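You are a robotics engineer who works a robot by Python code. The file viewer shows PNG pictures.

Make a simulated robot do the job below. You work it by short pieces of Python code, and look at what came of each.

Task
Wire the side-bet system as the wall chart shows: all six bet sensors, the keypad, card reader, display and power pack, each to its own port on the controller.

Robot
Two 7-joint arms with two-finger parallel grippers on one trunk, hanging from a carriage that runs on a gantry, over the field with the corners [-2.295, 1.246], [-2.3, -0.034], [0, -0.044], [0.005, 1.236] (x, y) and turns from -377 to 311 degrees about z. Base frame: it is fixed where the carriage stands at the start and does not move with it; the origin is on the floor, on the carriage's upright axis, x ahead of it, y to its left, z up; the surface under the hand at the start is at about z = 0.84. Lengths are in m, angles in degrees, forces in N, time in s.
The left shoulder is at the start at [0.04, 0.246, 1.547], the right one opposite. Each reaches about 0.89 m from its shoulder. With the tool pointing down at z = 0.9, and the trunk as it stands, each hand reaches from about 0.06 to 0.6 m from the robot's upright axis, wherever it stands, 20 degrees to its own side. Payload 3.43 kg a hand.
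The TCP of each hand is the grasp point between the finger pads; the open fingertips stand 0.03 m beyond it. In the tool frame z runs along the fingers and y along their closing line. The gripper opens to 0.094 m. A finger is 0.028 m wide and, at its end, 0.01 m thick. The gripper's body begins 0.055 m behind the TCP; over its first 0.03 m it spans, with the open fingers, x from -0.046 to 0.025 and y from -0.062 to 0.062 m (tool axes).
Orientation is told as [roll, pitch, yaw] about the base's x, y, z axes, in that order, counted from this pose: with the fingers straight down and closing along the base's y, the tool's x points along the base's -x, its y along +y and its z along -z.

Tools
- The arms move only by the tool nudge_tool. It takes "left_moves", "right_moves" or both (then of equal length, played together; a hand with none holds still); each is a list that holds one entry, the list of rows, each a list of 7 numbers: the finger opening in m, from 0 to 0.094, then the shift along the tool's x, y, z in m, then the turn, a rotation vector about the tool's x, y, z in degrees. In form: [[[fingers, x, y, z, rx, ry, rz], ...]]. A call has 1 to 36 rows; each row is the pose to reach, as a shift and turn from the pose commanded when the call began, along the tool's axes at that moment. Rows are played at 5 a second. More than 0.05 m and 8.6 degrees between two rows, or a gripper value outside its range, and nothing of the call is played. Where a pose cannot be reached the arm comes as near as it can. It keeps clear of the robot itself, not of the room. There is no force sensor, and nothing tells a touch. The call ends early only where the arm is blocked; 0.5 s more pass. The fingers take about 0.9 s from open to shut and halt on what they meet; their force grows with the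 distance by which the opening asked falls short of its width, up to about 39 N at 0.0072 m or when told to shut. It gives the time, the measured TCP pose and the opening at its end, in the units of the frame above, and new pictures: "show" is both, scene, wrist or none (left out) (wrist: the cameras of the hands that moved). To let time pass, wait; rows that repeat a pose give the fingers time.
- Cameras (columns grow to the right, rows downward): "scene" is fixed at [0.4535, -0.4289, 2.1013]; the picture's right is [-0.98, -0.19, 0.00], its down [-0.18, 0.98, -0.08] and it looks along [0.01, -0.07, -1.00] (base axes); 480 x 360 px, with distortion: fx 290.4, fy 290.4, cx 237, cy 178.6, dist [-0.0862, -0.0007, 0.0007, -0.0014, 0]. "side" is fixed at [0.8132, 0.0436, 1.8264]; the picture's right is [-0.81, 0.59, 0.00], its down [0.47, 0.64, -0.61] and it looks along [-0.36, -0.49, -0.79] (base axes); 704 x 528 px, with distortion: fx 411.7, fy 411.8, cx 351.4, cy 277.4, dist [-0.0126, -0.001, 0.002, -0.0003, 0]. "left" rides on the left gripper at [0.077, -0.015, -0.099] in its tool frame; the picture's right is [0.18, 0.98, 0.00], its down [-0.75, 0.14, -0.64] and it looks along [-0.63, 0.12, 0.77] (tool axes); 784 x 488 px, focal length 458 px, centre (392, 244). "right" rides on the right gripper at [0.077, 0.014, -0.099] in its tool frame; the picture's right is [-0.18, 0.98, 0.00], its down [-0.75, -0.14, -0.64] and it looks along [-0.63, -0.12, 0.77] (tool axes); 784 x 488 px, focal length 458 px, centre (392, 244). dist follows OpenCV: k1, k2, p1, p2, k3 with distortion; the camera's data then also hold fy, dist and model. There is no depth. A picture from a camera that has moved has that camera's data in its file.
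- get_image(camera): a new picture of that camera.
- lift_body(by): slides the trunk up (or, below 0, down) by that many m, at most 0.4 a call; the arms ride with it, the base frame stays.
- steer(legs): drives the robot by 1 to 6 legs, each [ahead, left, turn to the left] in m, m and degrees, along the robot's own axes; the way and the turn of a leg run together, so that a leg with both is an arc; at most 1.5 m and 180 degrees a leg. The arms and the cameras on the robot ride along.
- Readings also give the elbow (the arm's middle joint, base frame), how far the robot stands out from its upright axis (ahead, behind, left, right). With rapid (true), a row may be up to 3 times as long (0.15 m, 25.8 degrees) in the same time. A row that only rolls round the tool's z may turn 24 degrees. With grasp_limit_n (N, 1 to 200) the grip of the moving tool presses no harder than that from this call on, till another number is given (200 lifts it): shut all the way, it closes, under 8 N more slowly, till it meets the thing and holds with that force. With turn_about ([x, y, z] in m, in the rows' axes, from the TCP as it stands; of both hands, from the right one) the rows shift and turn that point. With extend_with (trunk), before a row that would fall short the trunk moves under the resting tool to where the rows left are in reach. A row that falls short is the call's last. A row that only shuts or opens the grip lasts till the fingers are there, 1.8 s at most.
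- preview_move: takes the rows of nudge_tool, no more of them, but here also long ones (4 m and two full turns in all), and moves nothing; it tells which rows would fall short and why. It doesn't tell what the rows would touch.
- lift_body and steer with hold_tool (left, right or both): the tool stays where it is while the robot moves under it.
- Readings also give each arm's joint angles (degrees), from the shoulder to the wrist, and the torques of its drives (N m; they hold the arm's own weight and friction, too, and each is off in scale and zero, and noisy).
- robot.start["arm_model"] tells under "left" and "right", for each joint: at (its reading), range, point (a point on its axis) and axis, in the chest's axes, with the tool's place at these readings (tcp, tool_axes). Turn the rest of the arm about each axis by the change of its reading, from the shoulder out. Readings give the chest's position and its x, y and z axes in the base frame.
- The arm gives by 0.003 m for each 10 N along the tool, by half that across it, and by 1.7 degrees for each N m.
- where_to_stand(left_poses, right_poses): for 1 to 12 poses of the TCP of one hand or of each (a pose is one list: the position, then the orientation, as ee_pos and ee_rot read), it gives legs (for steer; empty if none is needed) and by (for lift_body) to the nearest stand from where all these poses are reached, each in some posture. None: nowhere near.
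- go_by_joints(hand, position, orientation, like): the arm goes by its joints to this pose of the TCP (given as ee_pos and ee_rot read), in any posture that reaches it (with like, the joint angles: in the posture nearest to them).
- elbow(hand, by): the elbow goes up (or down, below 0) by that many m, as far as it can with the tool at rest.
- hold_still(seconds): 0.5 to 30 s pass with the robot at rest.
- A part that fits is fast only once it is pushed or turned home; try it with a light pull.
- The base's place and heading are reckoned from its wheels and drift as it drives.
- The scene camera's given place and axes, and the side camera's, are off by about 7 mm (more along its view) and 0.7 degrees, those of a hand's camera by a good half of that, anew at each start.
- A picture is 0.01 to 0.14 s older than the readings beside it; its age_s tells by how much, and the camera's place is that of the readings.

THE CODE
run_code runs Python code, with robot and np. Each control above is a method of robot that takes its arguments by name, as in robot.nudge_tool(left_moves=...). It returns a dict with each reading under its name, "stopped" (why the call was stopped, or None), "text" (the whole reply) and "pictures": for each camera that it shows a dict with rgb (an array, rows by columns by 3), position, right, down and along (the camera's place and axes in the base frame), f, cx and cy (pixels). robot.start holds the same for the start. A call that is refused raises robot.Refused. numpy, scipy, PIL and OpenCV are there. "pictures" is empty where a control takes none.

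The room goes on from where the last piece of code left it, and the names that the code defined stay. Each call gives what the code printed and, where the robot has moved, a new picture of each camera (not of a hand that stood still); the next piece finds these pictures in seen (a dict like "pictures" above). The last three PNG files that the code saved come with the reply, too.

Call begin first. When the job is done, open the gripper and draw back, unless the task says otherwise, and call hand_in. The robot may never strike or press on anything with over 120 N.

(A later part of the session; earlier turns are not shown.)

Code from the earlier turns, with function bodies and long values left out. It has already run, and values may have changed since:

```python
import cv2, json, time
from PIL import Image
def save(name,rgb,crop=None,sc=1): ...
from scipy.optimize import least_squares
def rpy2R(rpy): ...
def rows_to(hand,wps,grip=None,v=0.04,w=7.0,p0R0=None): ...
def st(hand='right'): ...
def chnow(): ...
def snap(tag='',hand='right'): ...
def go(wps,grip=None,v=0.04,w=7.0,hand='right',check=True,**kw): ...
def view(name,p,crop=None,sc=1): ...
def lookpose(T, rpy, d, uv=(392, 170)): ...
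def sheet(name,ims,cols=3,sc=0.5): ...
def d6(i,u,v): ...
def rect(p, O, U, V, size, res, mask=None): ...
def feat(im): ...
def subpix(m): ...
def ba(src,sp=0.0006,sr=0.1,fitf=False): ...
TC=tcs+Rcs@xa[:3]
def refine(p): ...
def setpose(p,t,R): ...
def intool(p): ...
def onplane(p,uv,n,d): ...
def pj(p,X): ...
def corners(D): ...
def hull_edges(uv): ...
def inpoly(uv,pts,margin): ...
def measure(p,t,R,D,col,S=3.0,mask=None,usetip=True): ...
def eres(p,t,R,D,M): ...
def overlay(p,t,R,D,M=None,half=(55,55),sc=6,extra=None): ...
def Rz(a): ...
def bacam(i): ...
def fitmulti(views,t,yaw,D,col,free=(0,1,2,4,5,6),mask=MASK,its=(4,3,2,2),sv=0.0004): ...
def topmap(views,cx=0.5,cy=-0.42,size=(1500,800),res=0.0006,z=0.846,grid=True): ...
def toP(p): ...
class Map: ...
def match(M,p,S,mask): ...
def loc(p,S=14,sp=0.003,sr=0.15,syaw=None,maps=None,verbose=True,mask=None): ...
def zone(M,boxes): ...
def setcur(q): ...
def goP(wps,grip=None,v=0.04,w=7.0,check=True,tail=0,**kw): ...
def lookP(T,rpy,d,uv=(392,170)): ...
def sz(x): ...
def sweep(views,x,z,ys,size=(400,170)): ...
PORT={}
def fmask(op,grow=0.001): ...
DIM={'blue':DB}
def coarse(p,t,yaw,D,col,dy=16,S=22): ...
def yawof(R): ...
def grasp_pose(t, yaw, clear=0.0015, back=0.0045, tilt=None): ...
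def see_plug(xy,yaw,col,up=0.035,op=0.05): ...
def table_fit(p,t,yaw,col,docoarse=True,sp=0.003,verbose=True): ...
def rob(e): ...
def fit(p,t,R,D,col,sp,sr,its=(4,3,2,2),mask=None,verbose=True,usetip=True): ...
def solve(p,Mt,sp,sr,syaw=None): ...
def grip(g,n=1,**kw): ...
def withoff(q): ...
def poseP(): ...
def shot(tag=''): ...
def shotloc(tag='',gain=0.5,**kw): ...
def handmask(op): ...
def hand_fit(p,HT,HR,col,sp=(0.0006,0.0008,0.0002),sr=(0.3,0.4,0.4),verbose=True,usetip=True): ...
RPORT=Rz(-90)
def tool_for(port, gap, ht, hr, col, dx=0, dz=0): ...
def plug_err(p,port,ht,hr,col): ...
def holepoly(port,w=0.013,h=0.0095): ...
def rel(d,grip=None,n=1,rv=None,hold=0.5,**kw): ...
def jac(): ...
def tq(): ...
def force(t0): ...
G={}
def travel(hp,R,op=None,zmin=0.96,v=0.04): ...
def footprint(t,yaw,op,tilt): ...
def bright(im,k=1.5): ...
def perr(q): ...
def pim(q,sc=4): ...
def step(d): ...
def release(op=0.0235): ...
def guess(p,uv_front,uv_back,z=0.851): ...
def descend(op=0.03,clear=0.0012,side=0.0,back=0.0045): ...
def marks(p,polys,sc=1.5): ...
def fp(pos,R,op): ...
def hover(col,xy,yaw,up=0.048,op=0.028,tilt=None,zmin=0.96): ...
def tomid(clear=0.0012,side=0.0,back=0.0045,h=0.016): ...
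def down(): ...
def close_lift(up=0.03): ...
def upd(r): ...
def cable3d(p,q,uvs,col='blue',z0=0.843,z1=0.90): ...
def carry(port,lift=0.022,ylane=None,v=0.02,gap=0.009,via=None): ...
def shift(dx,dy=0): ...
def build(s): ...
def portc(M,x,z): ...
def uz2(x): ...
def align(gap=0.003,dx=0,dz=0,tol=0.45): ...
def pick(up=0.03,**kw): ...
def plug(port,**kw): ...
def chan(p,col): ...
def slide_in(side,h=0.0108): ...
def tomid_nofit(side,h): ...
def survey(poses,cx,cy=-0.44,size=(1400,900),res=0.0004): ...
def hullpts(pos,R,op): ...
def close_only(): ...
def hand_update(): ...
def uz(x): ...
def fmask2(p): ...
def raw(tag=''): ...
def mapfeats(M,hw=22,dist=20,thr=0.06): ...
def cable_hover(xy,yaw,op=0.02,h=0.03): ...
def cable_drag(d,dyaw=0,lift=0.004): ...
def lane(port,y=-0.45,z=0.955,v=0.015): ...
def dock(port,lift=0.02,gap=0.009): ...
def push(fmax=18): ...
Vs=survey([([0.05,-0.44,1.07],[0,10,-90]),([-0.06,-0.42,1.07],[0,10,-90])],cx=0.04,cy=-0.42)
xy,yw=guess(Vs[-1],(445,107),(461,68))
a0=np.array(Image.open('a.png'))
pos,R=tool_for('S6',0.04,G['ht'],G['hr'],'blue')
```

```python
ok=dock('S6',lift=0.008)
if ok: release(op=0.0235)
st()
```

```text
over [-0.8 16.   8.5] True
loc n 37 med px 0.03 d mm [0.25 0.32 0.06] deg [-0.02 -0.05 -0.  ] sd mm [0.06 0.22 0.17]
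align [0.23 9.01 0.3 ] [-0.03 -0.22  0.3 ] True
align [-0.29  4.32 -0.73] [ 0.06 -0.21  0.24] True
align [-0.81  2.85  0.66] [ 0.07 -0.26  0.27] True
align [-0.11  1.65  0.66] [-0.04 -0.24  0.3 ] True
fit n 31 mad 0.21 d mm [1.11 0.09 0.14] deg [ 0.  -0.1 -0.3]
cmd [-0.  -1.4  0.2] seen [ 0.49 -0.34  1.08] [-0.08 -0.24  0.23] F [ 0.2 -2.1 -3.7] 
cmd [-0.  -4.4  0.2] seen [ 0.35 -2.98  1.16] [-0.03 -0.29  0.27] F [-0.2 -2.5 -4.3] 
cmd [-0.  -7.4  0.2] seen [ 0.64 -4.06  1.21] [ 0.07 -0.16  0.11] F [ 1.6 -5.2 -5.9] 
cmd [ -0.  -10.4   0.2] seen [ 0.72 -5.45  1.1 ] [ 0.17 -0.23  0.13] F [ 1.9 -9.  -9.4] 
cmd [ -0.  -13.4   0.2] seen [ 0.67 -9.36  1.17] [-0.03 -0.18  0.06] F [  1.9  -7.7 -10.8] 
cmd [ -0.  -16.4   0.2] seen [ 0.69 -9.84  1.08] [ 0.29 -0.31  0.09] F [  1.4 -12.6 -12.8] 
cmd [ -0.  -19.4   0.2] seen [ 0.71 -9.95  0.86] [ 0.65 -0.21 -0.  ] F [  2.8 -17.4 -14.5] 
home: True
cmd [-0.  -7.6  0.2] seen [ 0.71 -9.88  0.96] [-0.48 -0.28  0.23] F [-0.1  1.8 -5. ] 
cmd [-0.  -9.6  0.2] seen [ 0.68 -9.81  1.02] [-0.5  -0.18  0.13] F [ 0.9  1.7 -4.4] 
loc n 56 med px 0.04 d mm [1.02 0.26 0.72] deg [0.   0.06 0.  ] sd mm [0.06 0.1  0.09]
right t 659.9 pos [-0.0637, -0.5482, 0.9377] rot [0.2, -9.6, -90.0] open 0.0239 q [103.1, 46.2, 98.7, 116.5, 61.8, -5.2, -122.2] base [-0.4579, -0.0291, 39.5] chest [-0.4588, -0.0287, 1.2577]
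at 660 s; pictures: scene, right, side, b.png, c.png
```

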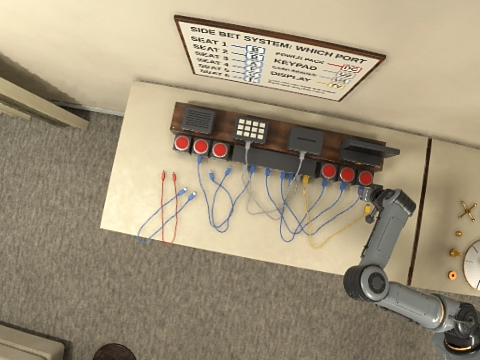

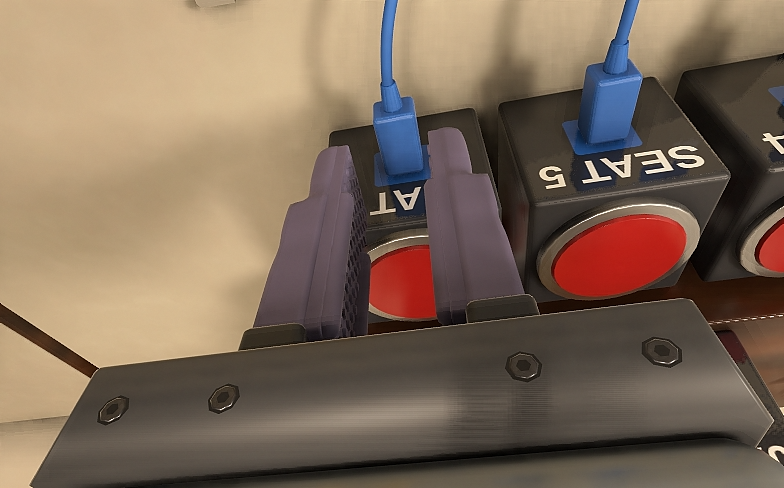

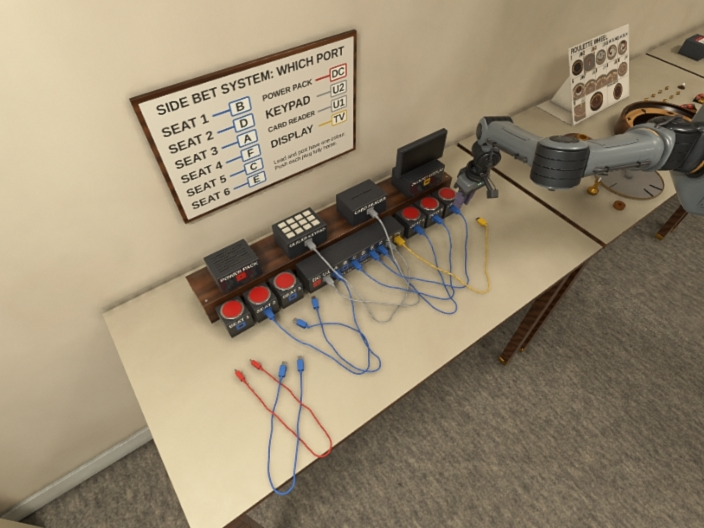

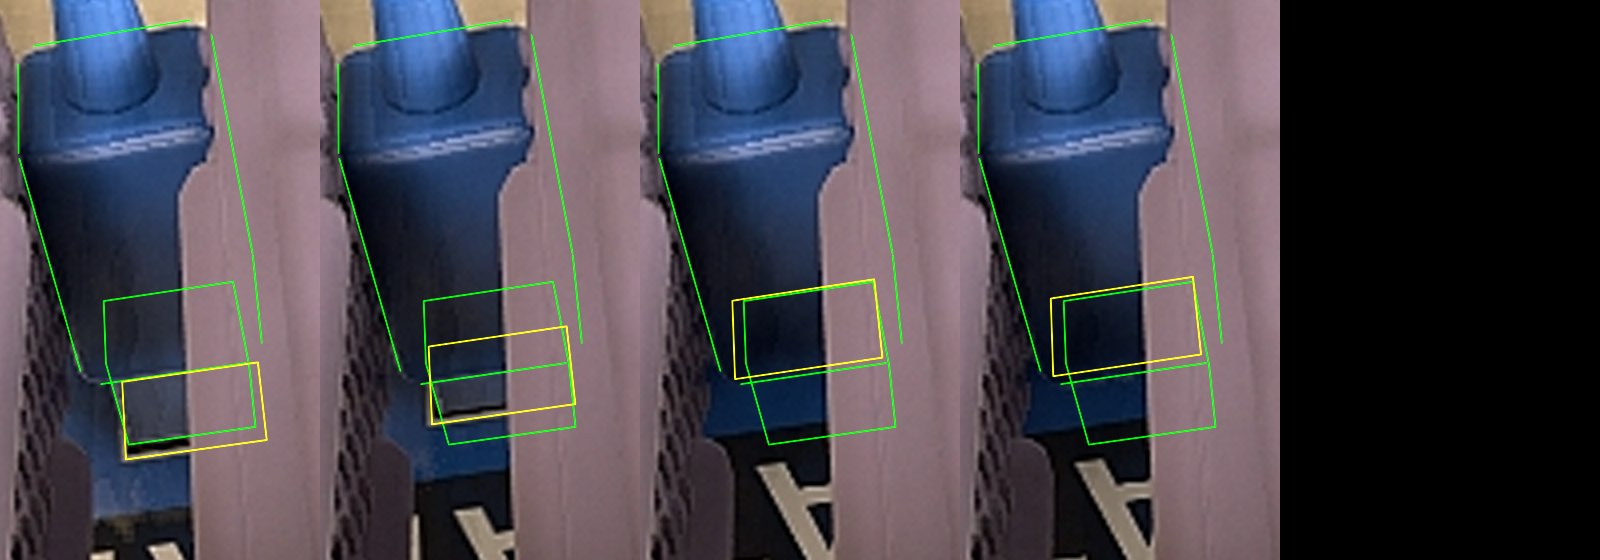

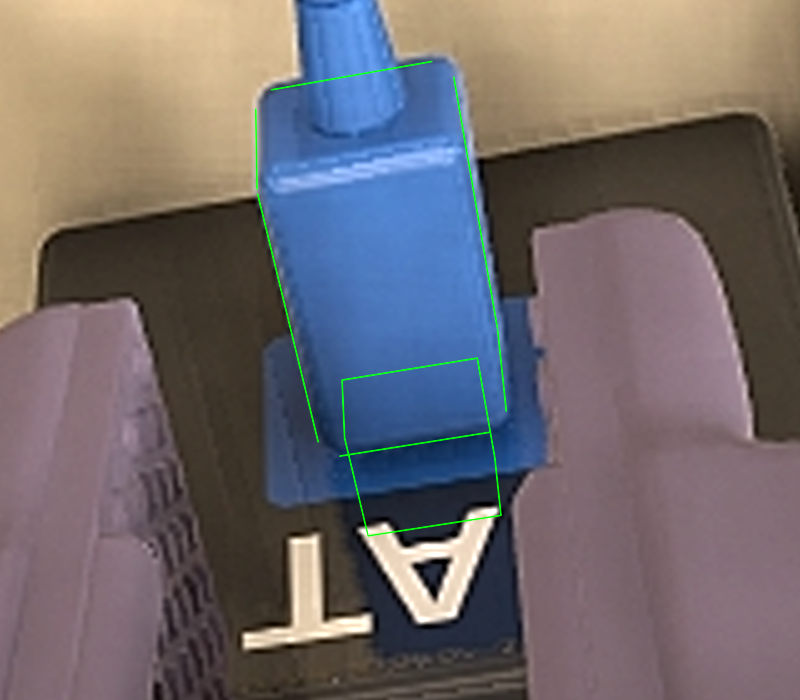

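```python
COL={k:'blue' for k in PORT};COL.update(DC='red',PP='red',U1='grey',U2='grey',KP='grey',CR='grey',TV='yellow',DP='yellow')
def seat(q,port,sp=(0.0005,0.002,0.00002)):
    t,R,M=fit(q,PORT[port],RPORT,DIM[COL[port]],COL[port],list(sp),[0.05,0.05,1],verbose=False)
    return (t-PORT[port])*1e3,len(M),t,R,M
goP([([-0.05,-0.53,0.99],[0,-5,-90])],grip=0.07,tail=2);upd(robot.hold_still(seconds=0.5));q=shotloc('chk')
for k in ['S6','S5']: print(k,seat(q,k)[:2])
save('a.png',q['rgb'],sc=1.5)
```

```text
loc n 93 med px 0.04 d mm [0.34 0.09 0.14] deg [ 0.09  0.08 -0.05] sd mm [0.08 0.16 0.11]
S6 (array([ 0.3154,  0.9015, -0.0013]), 100)
S5 (array([0.3134, 0.1801, 0.0003]), 60)
at 661 s; pictures: scene, right, side, a.png
```

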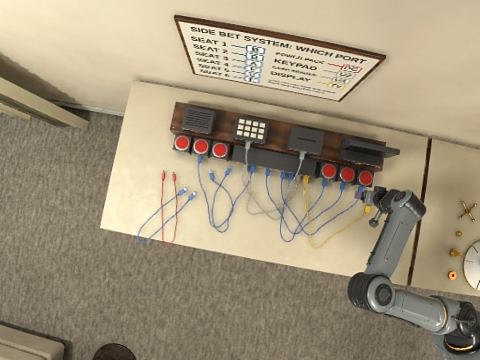

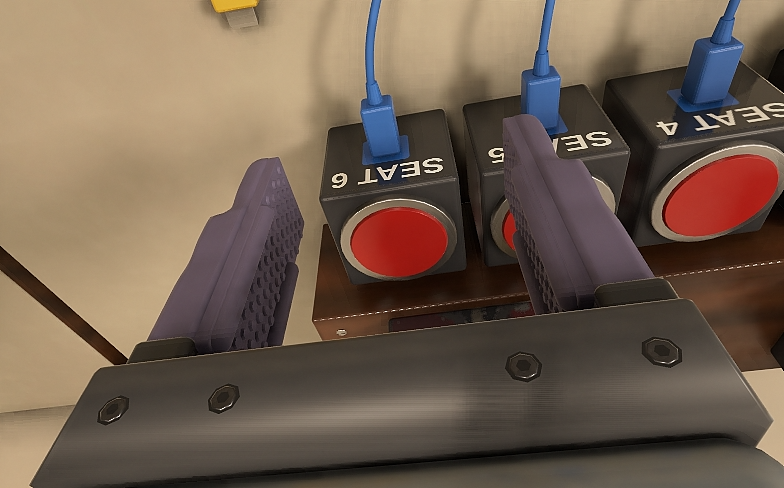

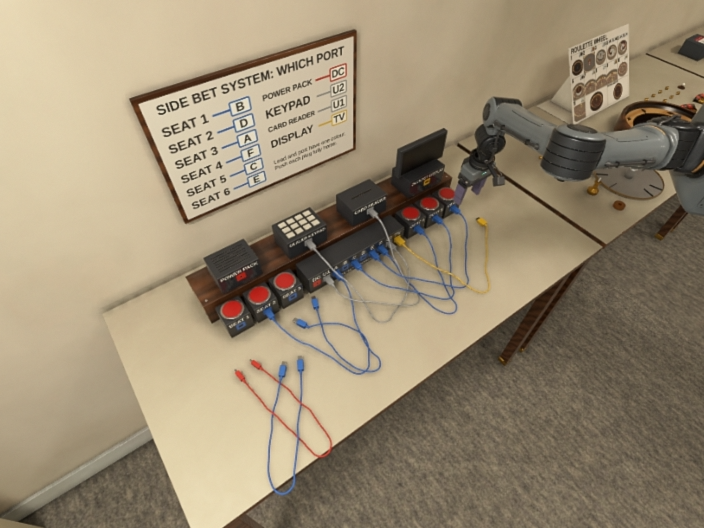

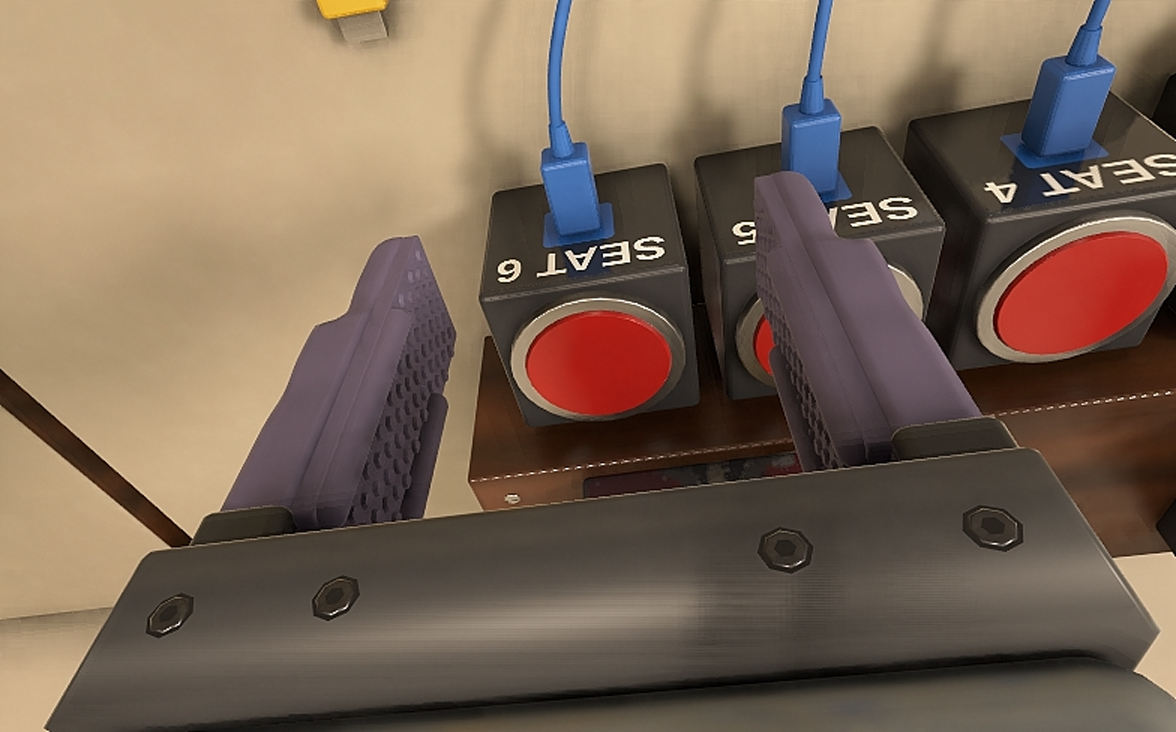

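```python
for yw in (0,-179):
    R=rpy2R([0,0,yw]);cam=np.array([-0.10 if yw==0 else 0.09,-0.575,1.075]);pos=cam-R@TC
    rows=rows_to('right',[([-0.05,-0.53,1.0],[0,0,(-90+yw)/2]),([pos[0],-0.55,1.0],R),(pos,R)],0.094,0.04,7.0,p0R0=poseP())
    print(yw,pos,len(rows),robot.preview_move(right_moves=[rows])['text'][:300])
print(robot.start['arm_model']['right'])
```

```text
0 [-0.0224 -0.5881  0.973 ] 16 right hand would fall short: row 9, 10, 11, 12, 13, 14, 15, 16 (row 9: joint 5, 7 at its end (1 is at the shoulder); short by 0.003 m and 5.0 degrees; another posture of the arm reaches the last pose; with extend_with the robot looks for a place from which the rows are in reach)
-179 [ 0.0122 -0.5632  0.973 ] 15 every row is in reach
{'at': [-44.06, 116.46, 16.44, 122.67, -54.46, 0.42, 136.73], 'range': [[-66.0, 170.0], [-23.0, 147.0], [-147.0, 147.0], [2.0, 144.0], [-84.0, 84.0], [-115.0, 115.0], [-172.0, 172.0]], 'point': [[0.04, -0.1732, 0.0], [0.04, -0.2462, 0.0], [0.0715, -0.3372, 0.0326], [0.1721, -0.5455, 0.0933], [0.3537, -0.4002, -0.0709], [0.3541, -0.4006, -0.149], [0.3542, -0.4006, -0.204]], 'axis': [[0.0, -1.0, 0.0], [-0.7186, 0.0, 0.6955], [0.3099, -0.8952, 0.3202], [0.3937, 0.4274, 0.8138], [0.728, -0.6855, 0.0078], [0.6856, 0.728, 0.0002], [0.0005, -0.0003, -1.0]], 'slides': [False, False, False, False, False, False, False], 'tcp': [0.3542, -0.4006, -0.339], 'tool_axes': [[-1.0, 0.0001, -0.0005], [0.0001, 1.0, -0.0003], [0.0005, -0.0003, -1.0]]}
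at 661 s; pictures: scene, side
```

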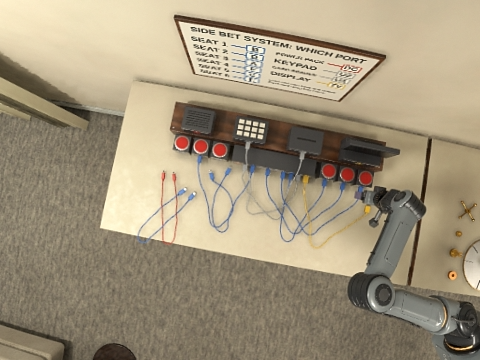

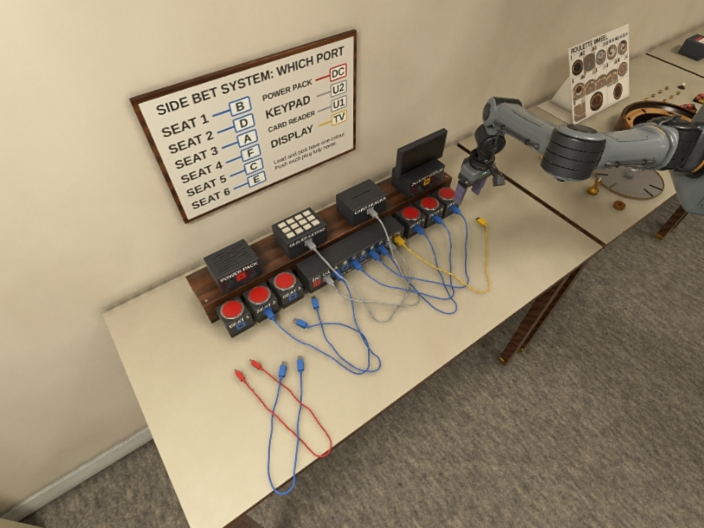

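```python
def edge_view(port,back=0.085,cy=0.003,cz=1.077):
    R=rpy2R([0,0,-179]);cam=np.array([PORT[port][0]+back,PORT[port][1]+cy,cz]);pos=cam-R@TC
    goP([(pos,R)],grip=0.094,tail=1);upd(robot.hold_still(seconds=0.5));return shot()
def edge_crop(q,port,res=0.00008,half=(0.02,0.028)):
    # rectified top view on the plane of the plug's top
    z=PORT[port][2]+DIM[COL[port]][2]/2
    xs=PORT[port][0]-np.arange(-half[0],half[0],res);ys=PORT[port][1]+0.014+np.arange(-half[1],half[1],res)
    X=np.stack([*np.meshgrid(xs,ys),np.full((len(ys),len(xs)),z)],-1);uv=pj(q,X.reshape(-1,3))[0].reshape(len(ys),len(xs),2).astype(np.float32)
    return cv2.remap(q['rgb'],uv[...,0],uv[...,1],cv2.INTER_CUBIC)
goP([([-0.05,-0.53,1.0],[0,0,-135]),([-0.05,-0.55,1.0],[0,0,-179])],grip=0.094)
EV={}
for k in ['S6','S5','S4']: EV[k]=edge_view(k)
sheet('a.png',[bright(edge_crop(EV[k],k),1.3) for k in EV],3,1)
save('b.png',EV['S6']['rgb'],sc=1.5)
```

```text
at 669 s; pictures: scene, right, side, a.png, b.png
```

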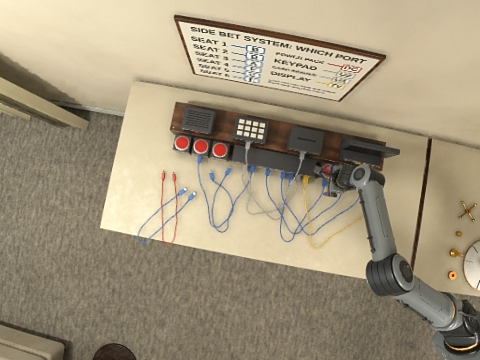

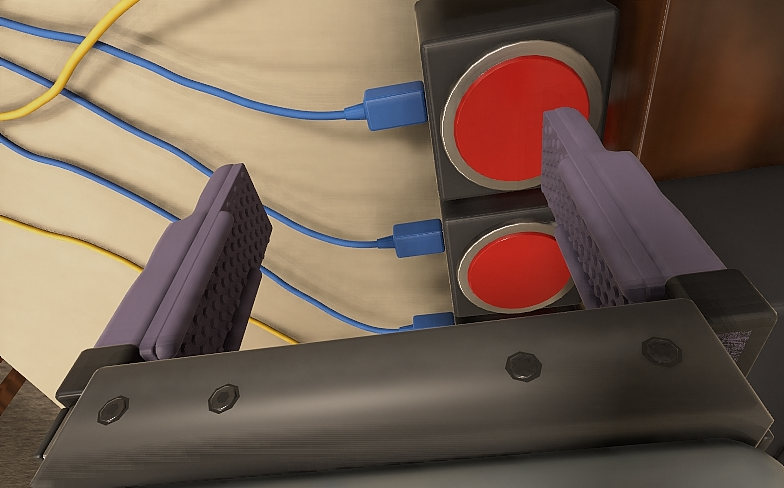

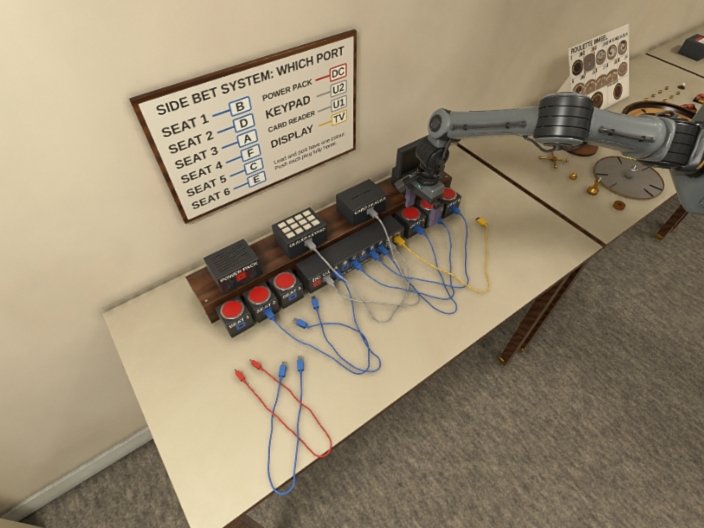

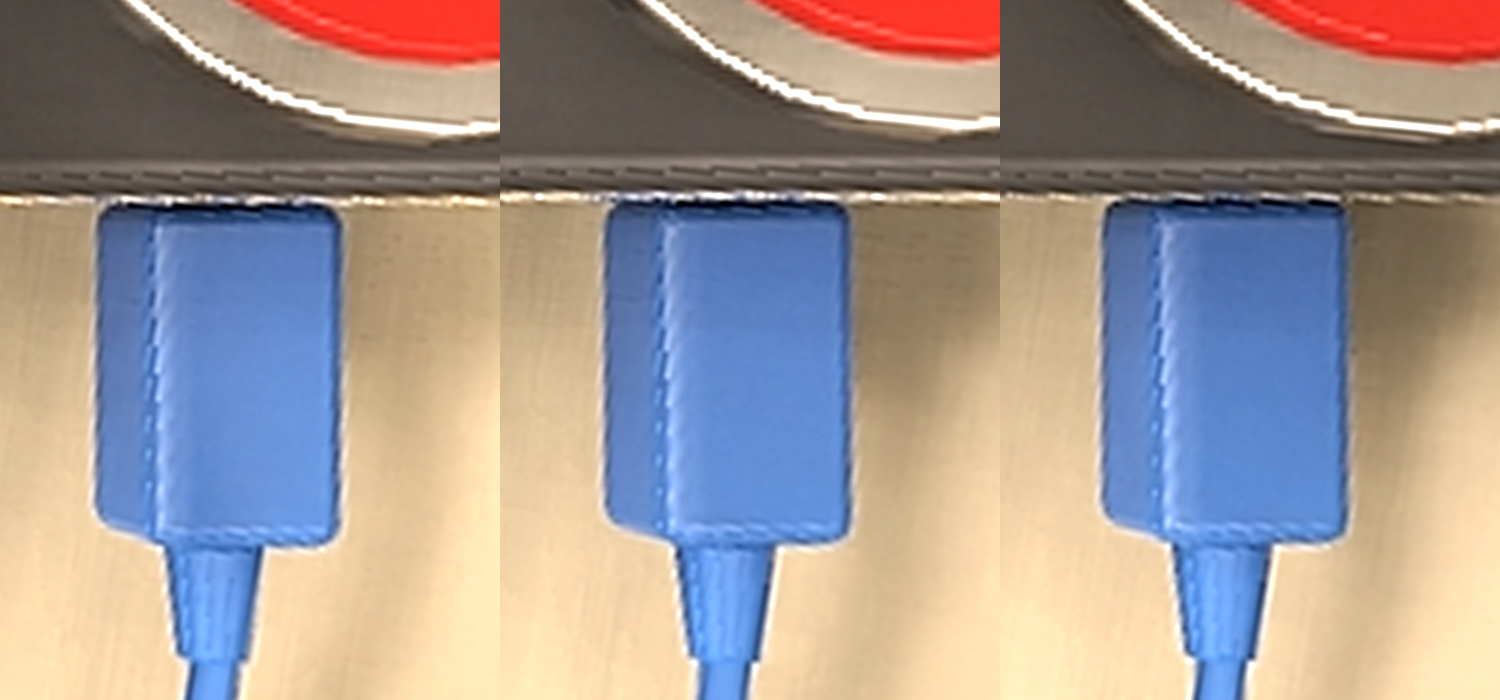

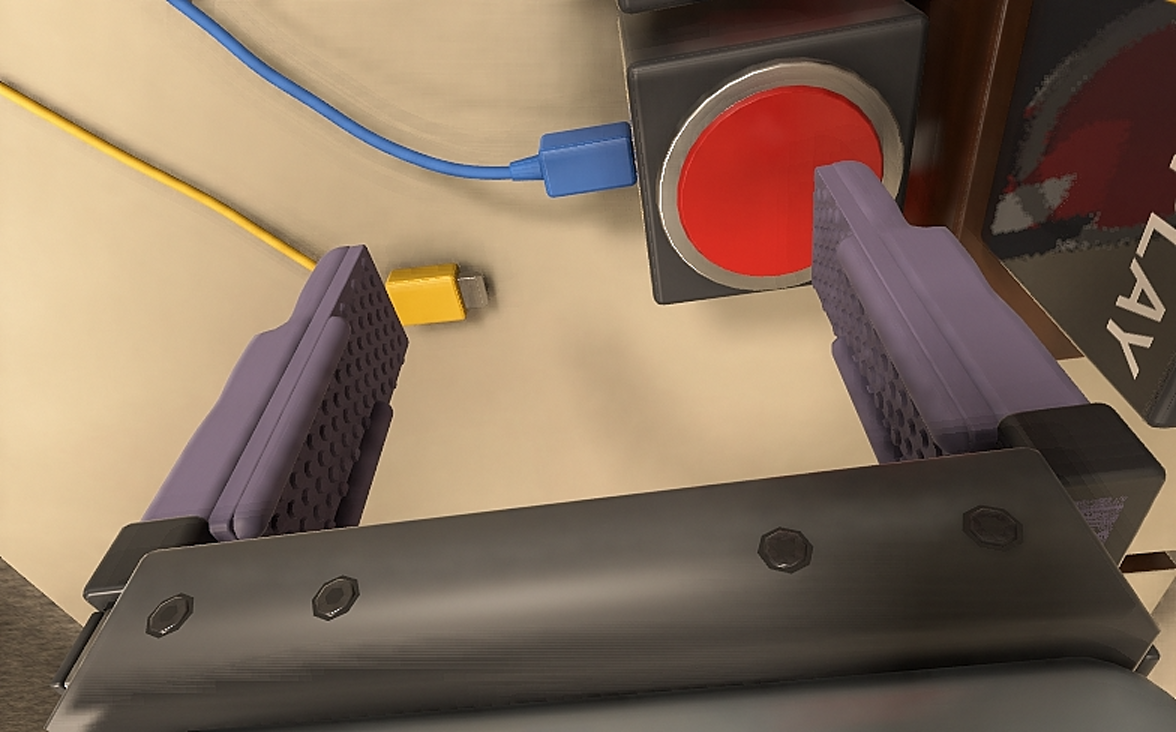

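```python
goP([([0.05,-0.53,1.0],[0,0,-179]),([-0.05,-0.50,1.0],[0,-3,-135]),([-0.10,-0.49,0.99],[0,-6,-92])],grip=0.032)
xy,yw=guess(Vs[-1],(348,201),(343,170));print(xy,yw)
hover('yellow',xy,yw,op=0.032,zmin=0.98,up=0.04)
a0=np.array(Image.open('a.png'))
tomid()
Image.fromarray(a0).save('b.png');st()
```

```text
[-0.1168 -0.5057] -94.44893664421566
loc n 10 med px 0.05 d mm [ 0.36 -0.57 -0.55] deg [ 0.   -0.05 -0.  ] sd mm [0.38 0.7  0.46]
fit n 146 mad 0.08 d mm [ 0.45  0.45 -0.  ] deg [0.  0.  2.1]
plug [-0.1164 -0.5061  0.8477] -92.3
fit n 157 mad 0.15 d mm [ 0.25 -0.01  0.  ] deg [ 0.  0. -0.]
plug moved [-0.  -0.2  0. ] -0.0
right t 675.6 pos [-0.1202, -0.4822, 0.8881] rot [0.1, -5.9, -93.0] open 0.0319 q [103.9, 48.9, 109.1, 127.1, 55.8, -13.4, -128.5] base [-0.4579, -0.0291, 39.5] chest [-0.4577, -0.0285, 1.2569]
at 676 s; pictures: scene, right, side, a.png, b.png
```

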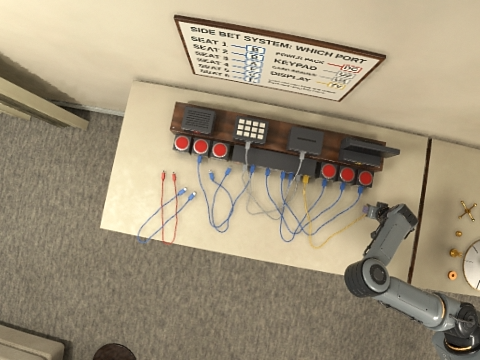

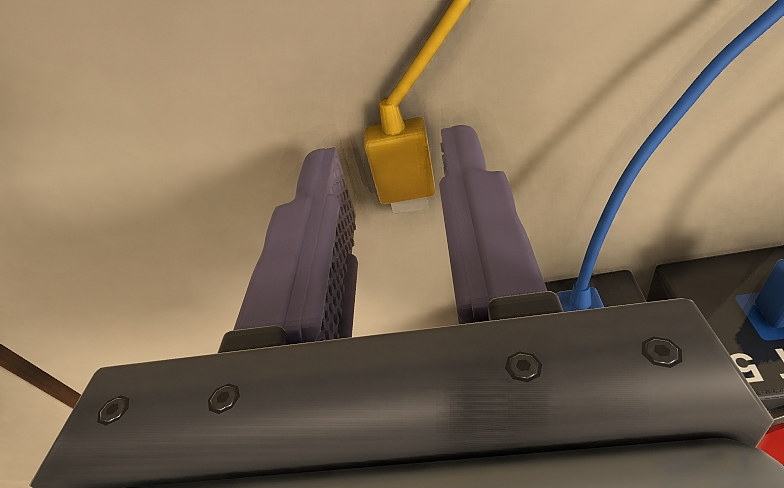

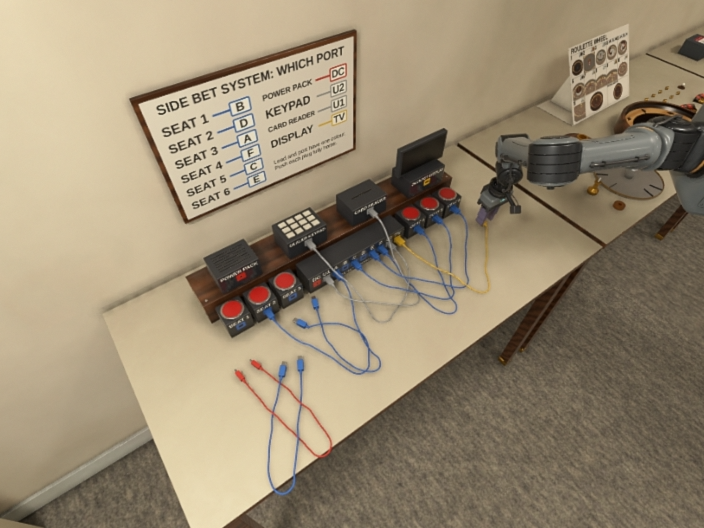

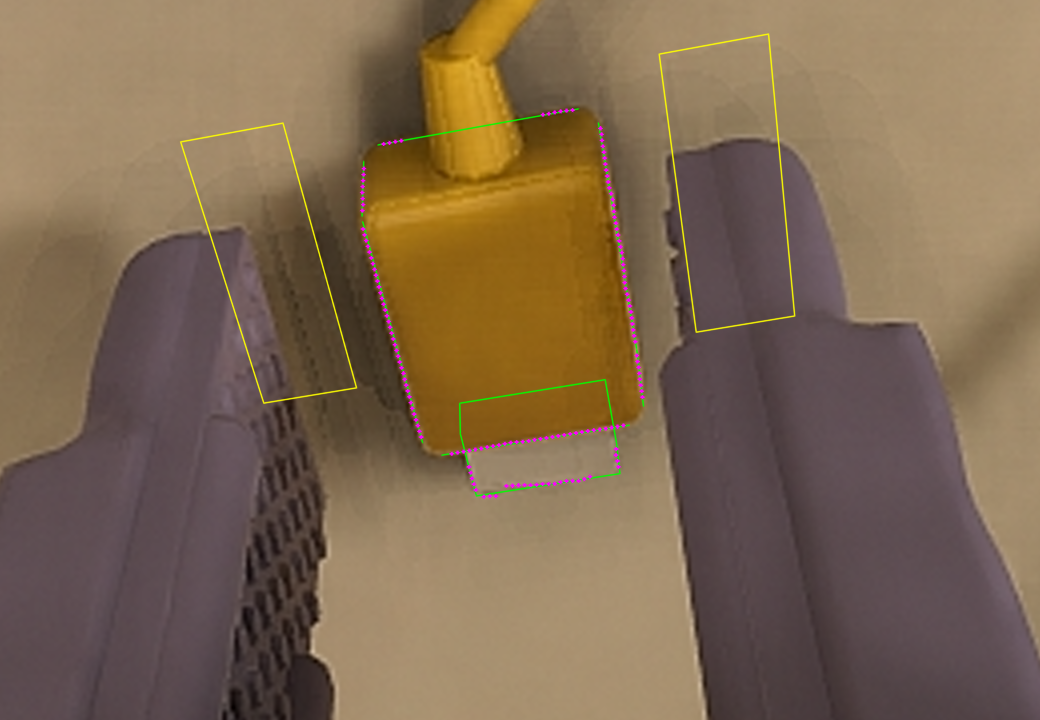

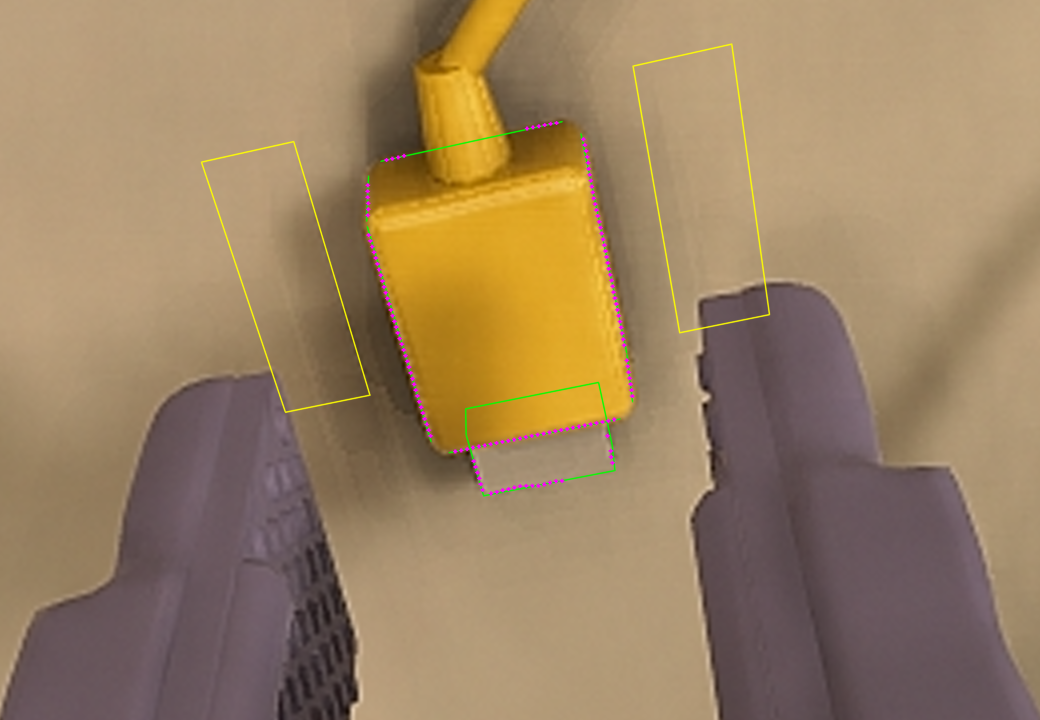

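```python
rel([0,0,0.06],n=3)
DV=[]
goP([([-0.10,-0.48,1.04],[0,-20,-90])],grip=0.094)
for T,rpy,d in [([0.0,-0.69,1.03],[0,-35,-90],0.30),([0.0,-0.69,1.03],[0,-25,-120],0.28),([0.0,-0.69,1.03],[0,-25,-70],0.30)]:
    pos=lookP(T,rpy,d,uv=(400,150));print(pos)
    try:
        goP([(pos,rpy)],tail=1);upd(robot.hold_still(seconds=0.5));DV.append(shotloc('dv'))
    except RuntimeError as e: print(e)
for i,q in enumerate(DV): save('abc'[i]+'.png',bright(q['rgb'],1.4),sc=1.5)
```

```text
[ 0.0079 -0.5448  1.1256]
loc n 173 med px 0.03 d mm [-0.   -0.15 -1.53] deg [ 0.01  0.09 -0.11] sd mm [0.14 0.2  0.15]
[ 0.0608 -0.5976  1.1374]
loc n 154 med px 0.04 d mm [-0.97  0.62 -0.79] deg [-0.07  0.03  0.07] sd mm [0.12 0.23 0.19]
[-0.0358 -0.5685  1.1494]
loc n 194 med px 0.05 d mm [0.12 0.34 0.4 ] deg [-0.1   0.03 -0.07] sd mm [0.09 0.23 0.14]
at 685 s; pictures: scene, right, side, a.png, b.png, c.png
```

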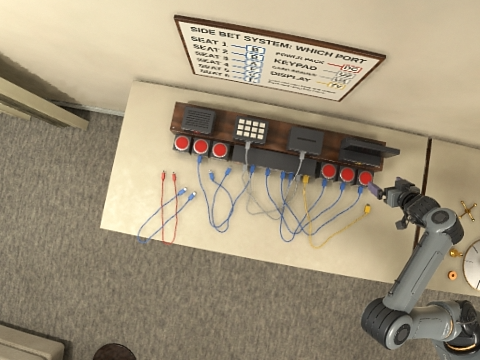

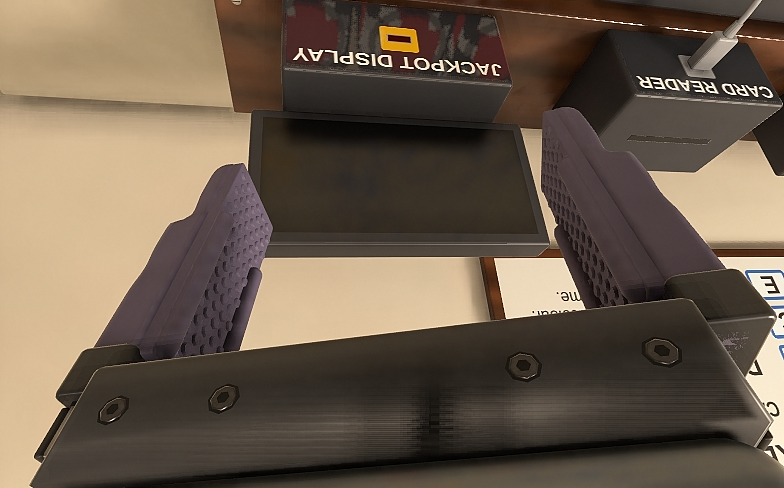

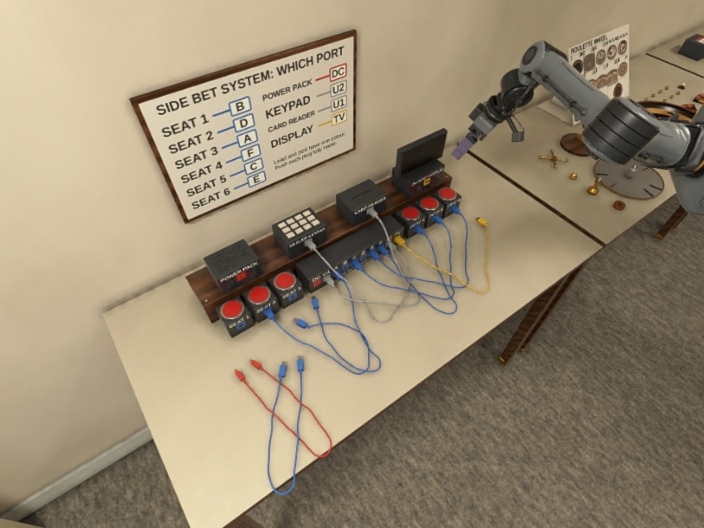

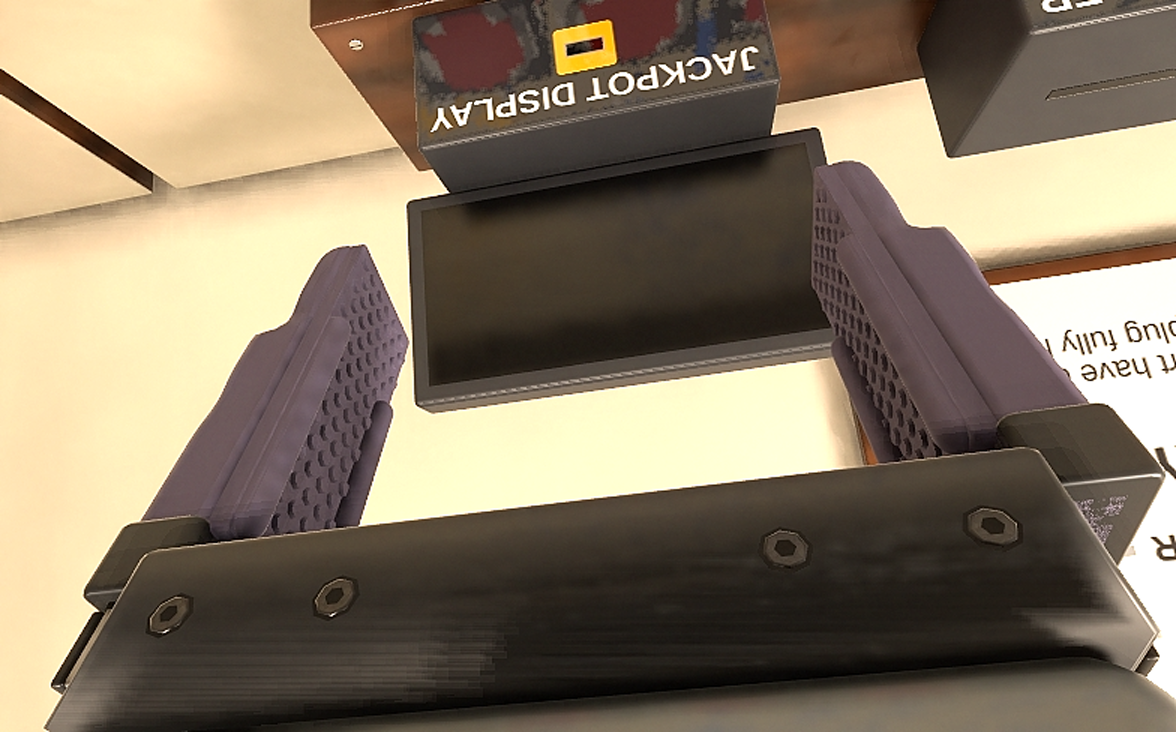

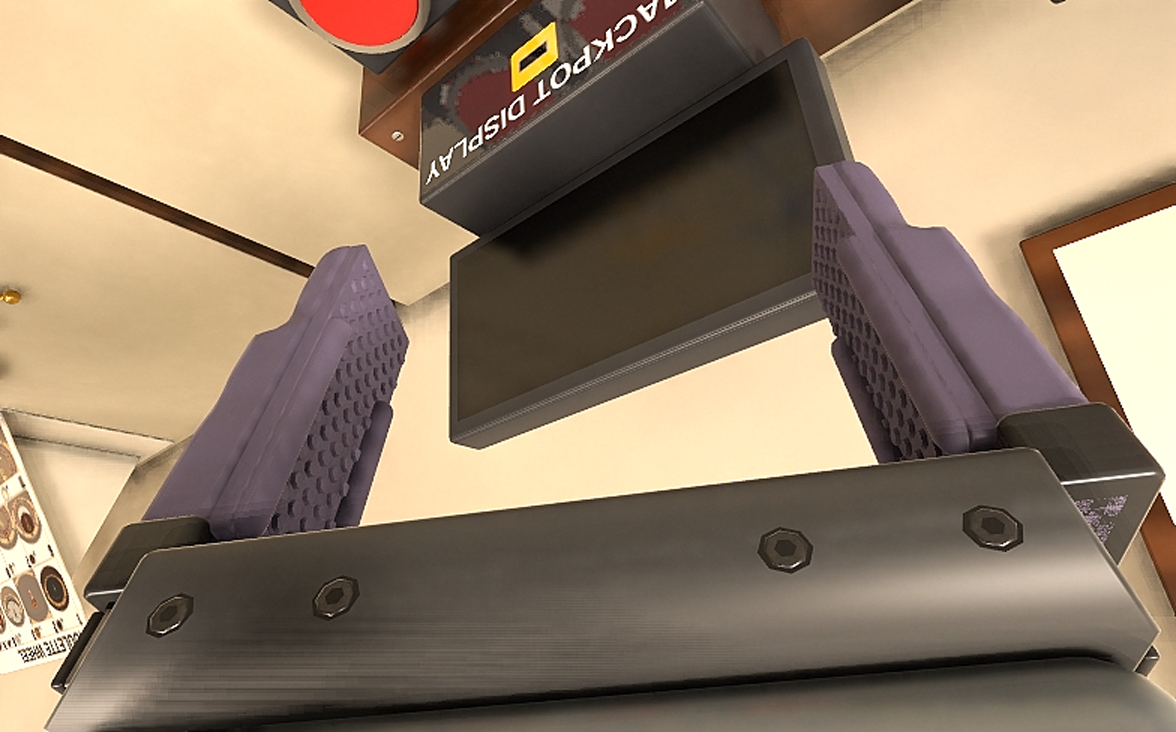

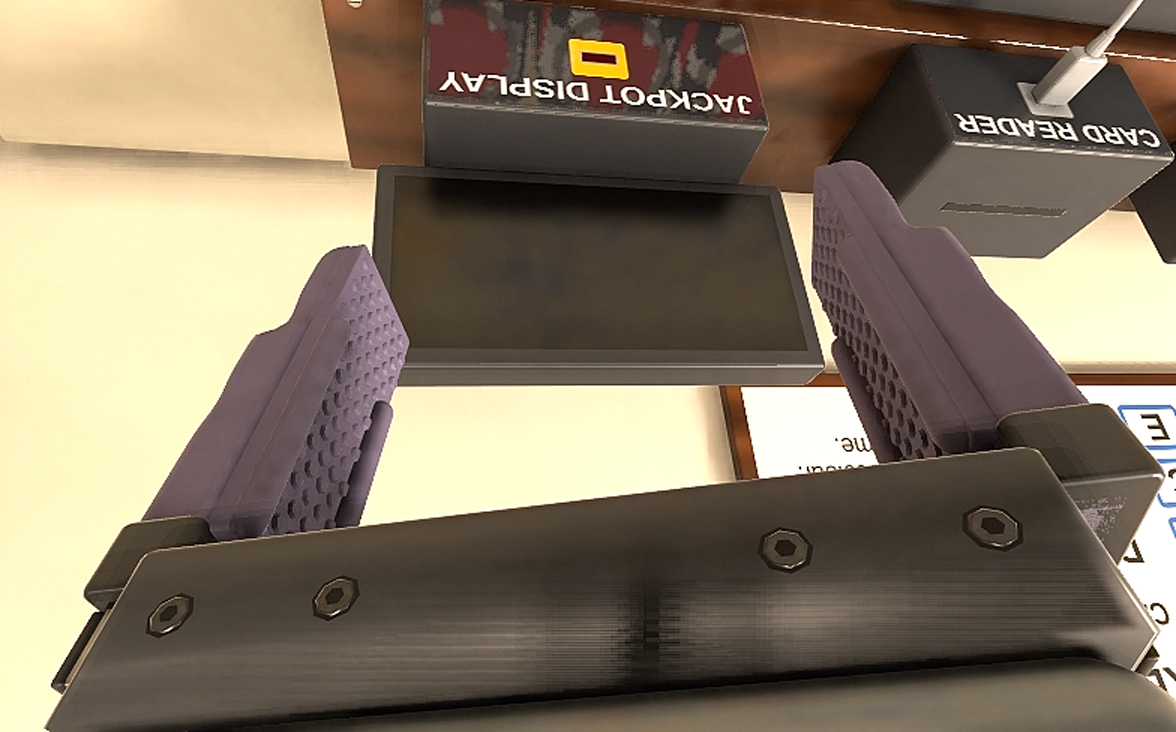

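```python
def tri2(vs):
    f=lambda X:np.concatenate([pj(q,X[None])[0][0]-np.array(uv)/1.5 for q,uv in vs])
    r=least_squares(f,np.array([0,-0.7,1.05]),x_scale=0.01);return r.x.round(4),np.abs(r.fun).max().round(1)
print('bottom -x',tri2([(DV[0],(407,203)),(DV[1],(451,256)),(DV[2],(378,166))]))
print('bottom +x',tri2([(DV[0],(818,128)),(DV[1],(803,38)),(DV[2],(779,188))]))
print('top -x',tri2([(DV[0],(415,401)),(DV[1],(451,438))]))
```

```text
bottom -x (array([-0.0938, -0.6969,  0.9954]), np.float64(0.8))
bottom +x (array([ 0.0935, -0.6954,  0.9961]), np.float64(0.6))
top -x (array([-0.0938, -0.697 ,  1.0909]), np.float64(0.0))
at 685 s; pictures: none, as the robot has not moved
```

```python
goP([([-0.08,-0.50,1.08],[0,-15,-85]),([-0.115,-0.485,0.99],[0,-10,-92])],grip=0.032)
hover('yellow',G['t'][:2],G['yaw'],op=0.032,zmin=0.98,up=0.04,tilt=10.0)
tomid();down();close_only();rel([0,0.003,0.03],n=3);hand_update();st()
```

```text
loc n 21 med px 0.04 d mm [-0.34  0.3   0.98] deg [-0.01 -0.07  0.01] sd mm [0.17 0.35 0.3 ]
fit n 139 mad 0.15 d mm [ 0.17 -0.04  0.  ] deg [0.  0.  0.1]
plug [-0.1164 -0.506   0.8477] -92.3
fit n 158 mad 0.27 d mm [-0.87 -1.08 -0.  ] deg [-0.   0.  -0.3]
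plug moved [-1.   0.9 -0. ] -0.3
fit n 161 mad 0.12 d mm [ 0.59  0.69 -0.  ] deg [0.  0.  0.2]
correcting [-1.  -0.3 -1.8]
fit n 154 mad 0.11 d mm [-0.5 -0.3 -0. ] deg [ 0.  0. -0.]
down: off by mm [-0.72 -0.09  0.04] plug moved [ 0.4 -0.1  0. ] 0.2 False
opening 0.0196
loc n 10 med px 0.04 d mm [ 0.2  -0.71  0.7 ] deg [-0.01 -0.04 -0.01] sd mm [0.45 0.77 0.43]
fit n 55 mad 0.17 d mm [-0.05  0.19 -0.02] deg [-0.  -0.  -0.1]
in hand [-0.0176 -0.0004  0.0286] pitch 10.3
right t 695.6 pos [-0.1202, -0.4782, 0.901] rot [0.4, -10.1, -92.5] open 0.0196 q [108.8, 45.8, 106.9, 131.3, 50.3, -15.8, -128.7] base [-0.4579, -0.0291, 39.5] chest [-0.4597, -0.0286, 1.2562]
at 696 s; pictures: scene, right, side, a.png
```

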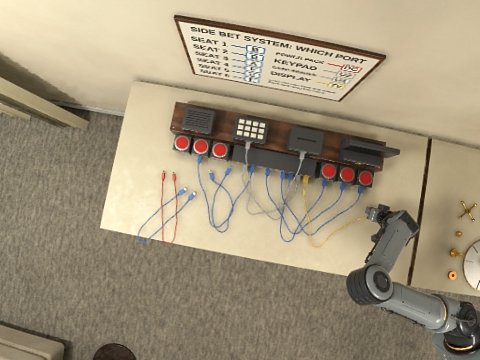

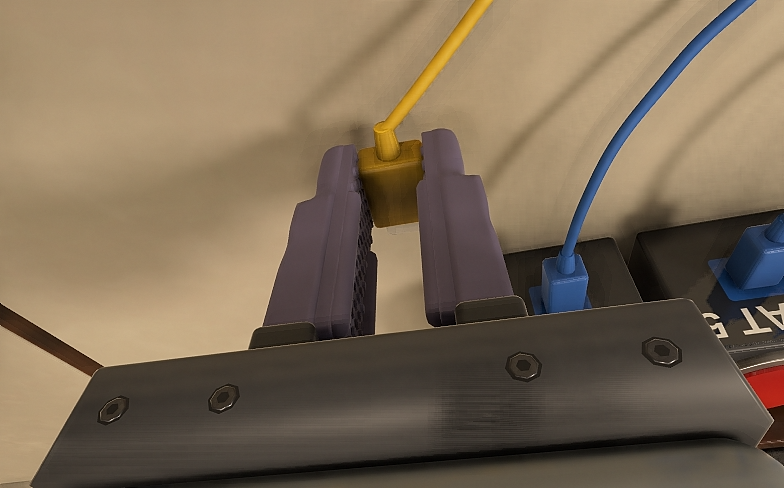

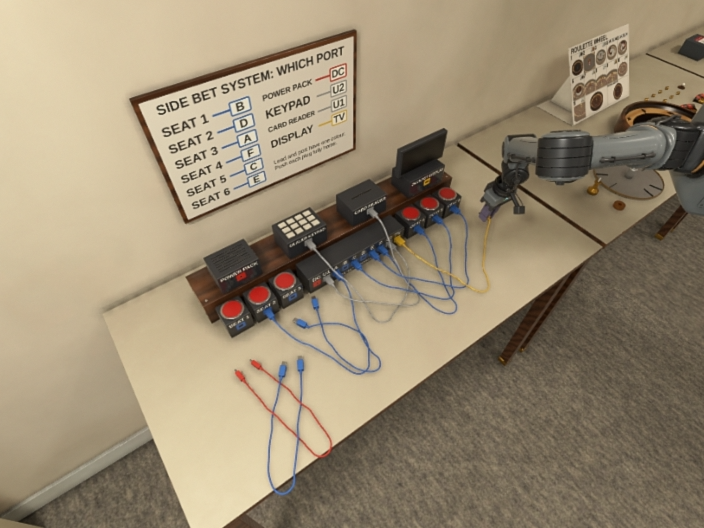

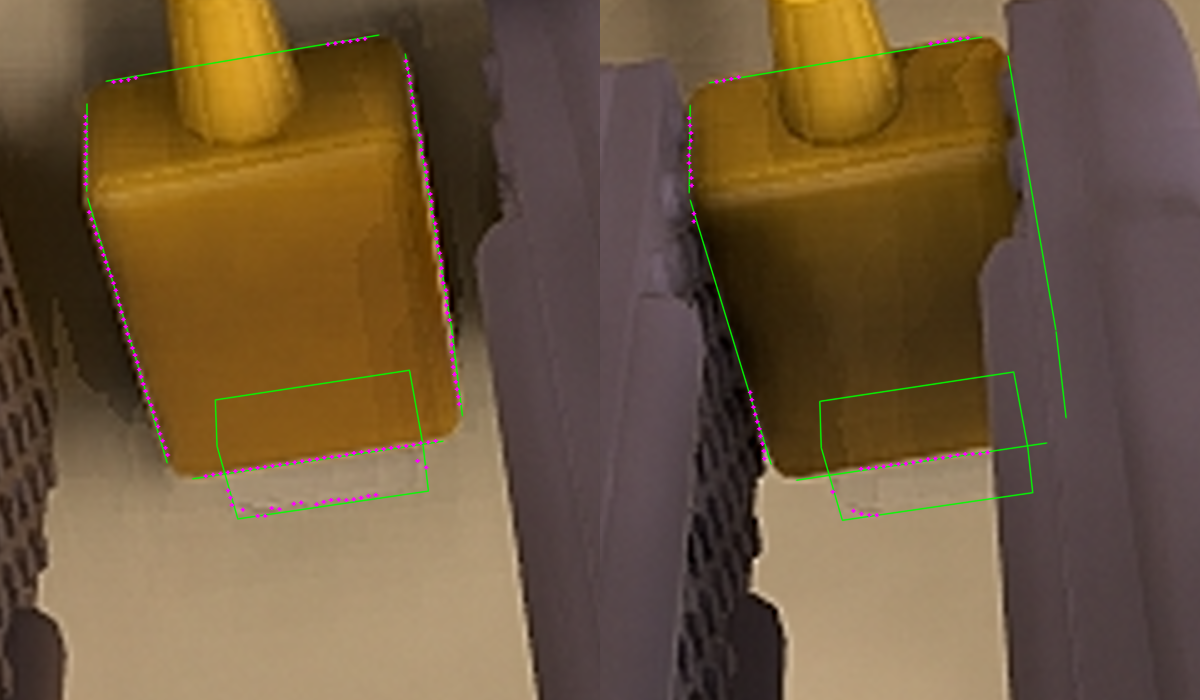

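```python
p=G['pd'];t,yaw,M=table_fit(p,G['t'],G['yaw'],'yellow',False)
t2,R2,M=fit(p,t,Rz(yaw),DIM['yellow'],'yellow',[0.003,0.003,0.003],[0.05,0.05,2],usetip=False)
p=G['ph'];t,yaw,M=table_fit(p,G['t'],G['yaw'],'yellow',False)
t2,R2,M=fit(p,t,Rz(yaw),DIM['yellow'],'yellow',[0.003,0.003,0.003],[0.05,0.05,2],usetip=False)
pos,R=tool_for('DP',0.009,G['ht'],G['hr'],'yellow')
goP([([-0.10,-0.47,0.95],None),([-0.03,-0.49,0.99],R),([pos[0],-0.54,0.995],R)],v=0.012,w=5);upd(robot.hold_still(seconds=0.5));q=shotloc('pre');st()
```

```text
fit n 154 mad 0.11 d mm [ 0.09  0.39 -0.  ] deg [0.  0.  0.2]
fit n 133 mad 0.11 d mm [ 0.38  0.   -0.33] deg [0.  0.  0.2]
fit n 139 mad 0.15 d mm [0.87 1.08 0.  ] deg [0.  0.  0.3]
fit n 121 mad 0.12 d mm [-0.51  0.05  0.69] deg [ 0.  0. -0.]
loc n 110 med px 0.05 d mm [ 0.25  0.57 -0.93] deg [0.19 0.07 0.11] sd mm [0.07 0.11 0.06]
right t 699.9 pos [-0.0037, -0.539, 0.9959] rot [0.1, -10.0, -90.2] open 0.0196 q [114.8, 38.1, 91.1, 114.2, 57.7, 6.5, -116.1] base [-0.4579, -0.0291, 39.5] chest [-0.4592, -0.028, 1.2584]
at 700 s; pictures: scene, right, side
```

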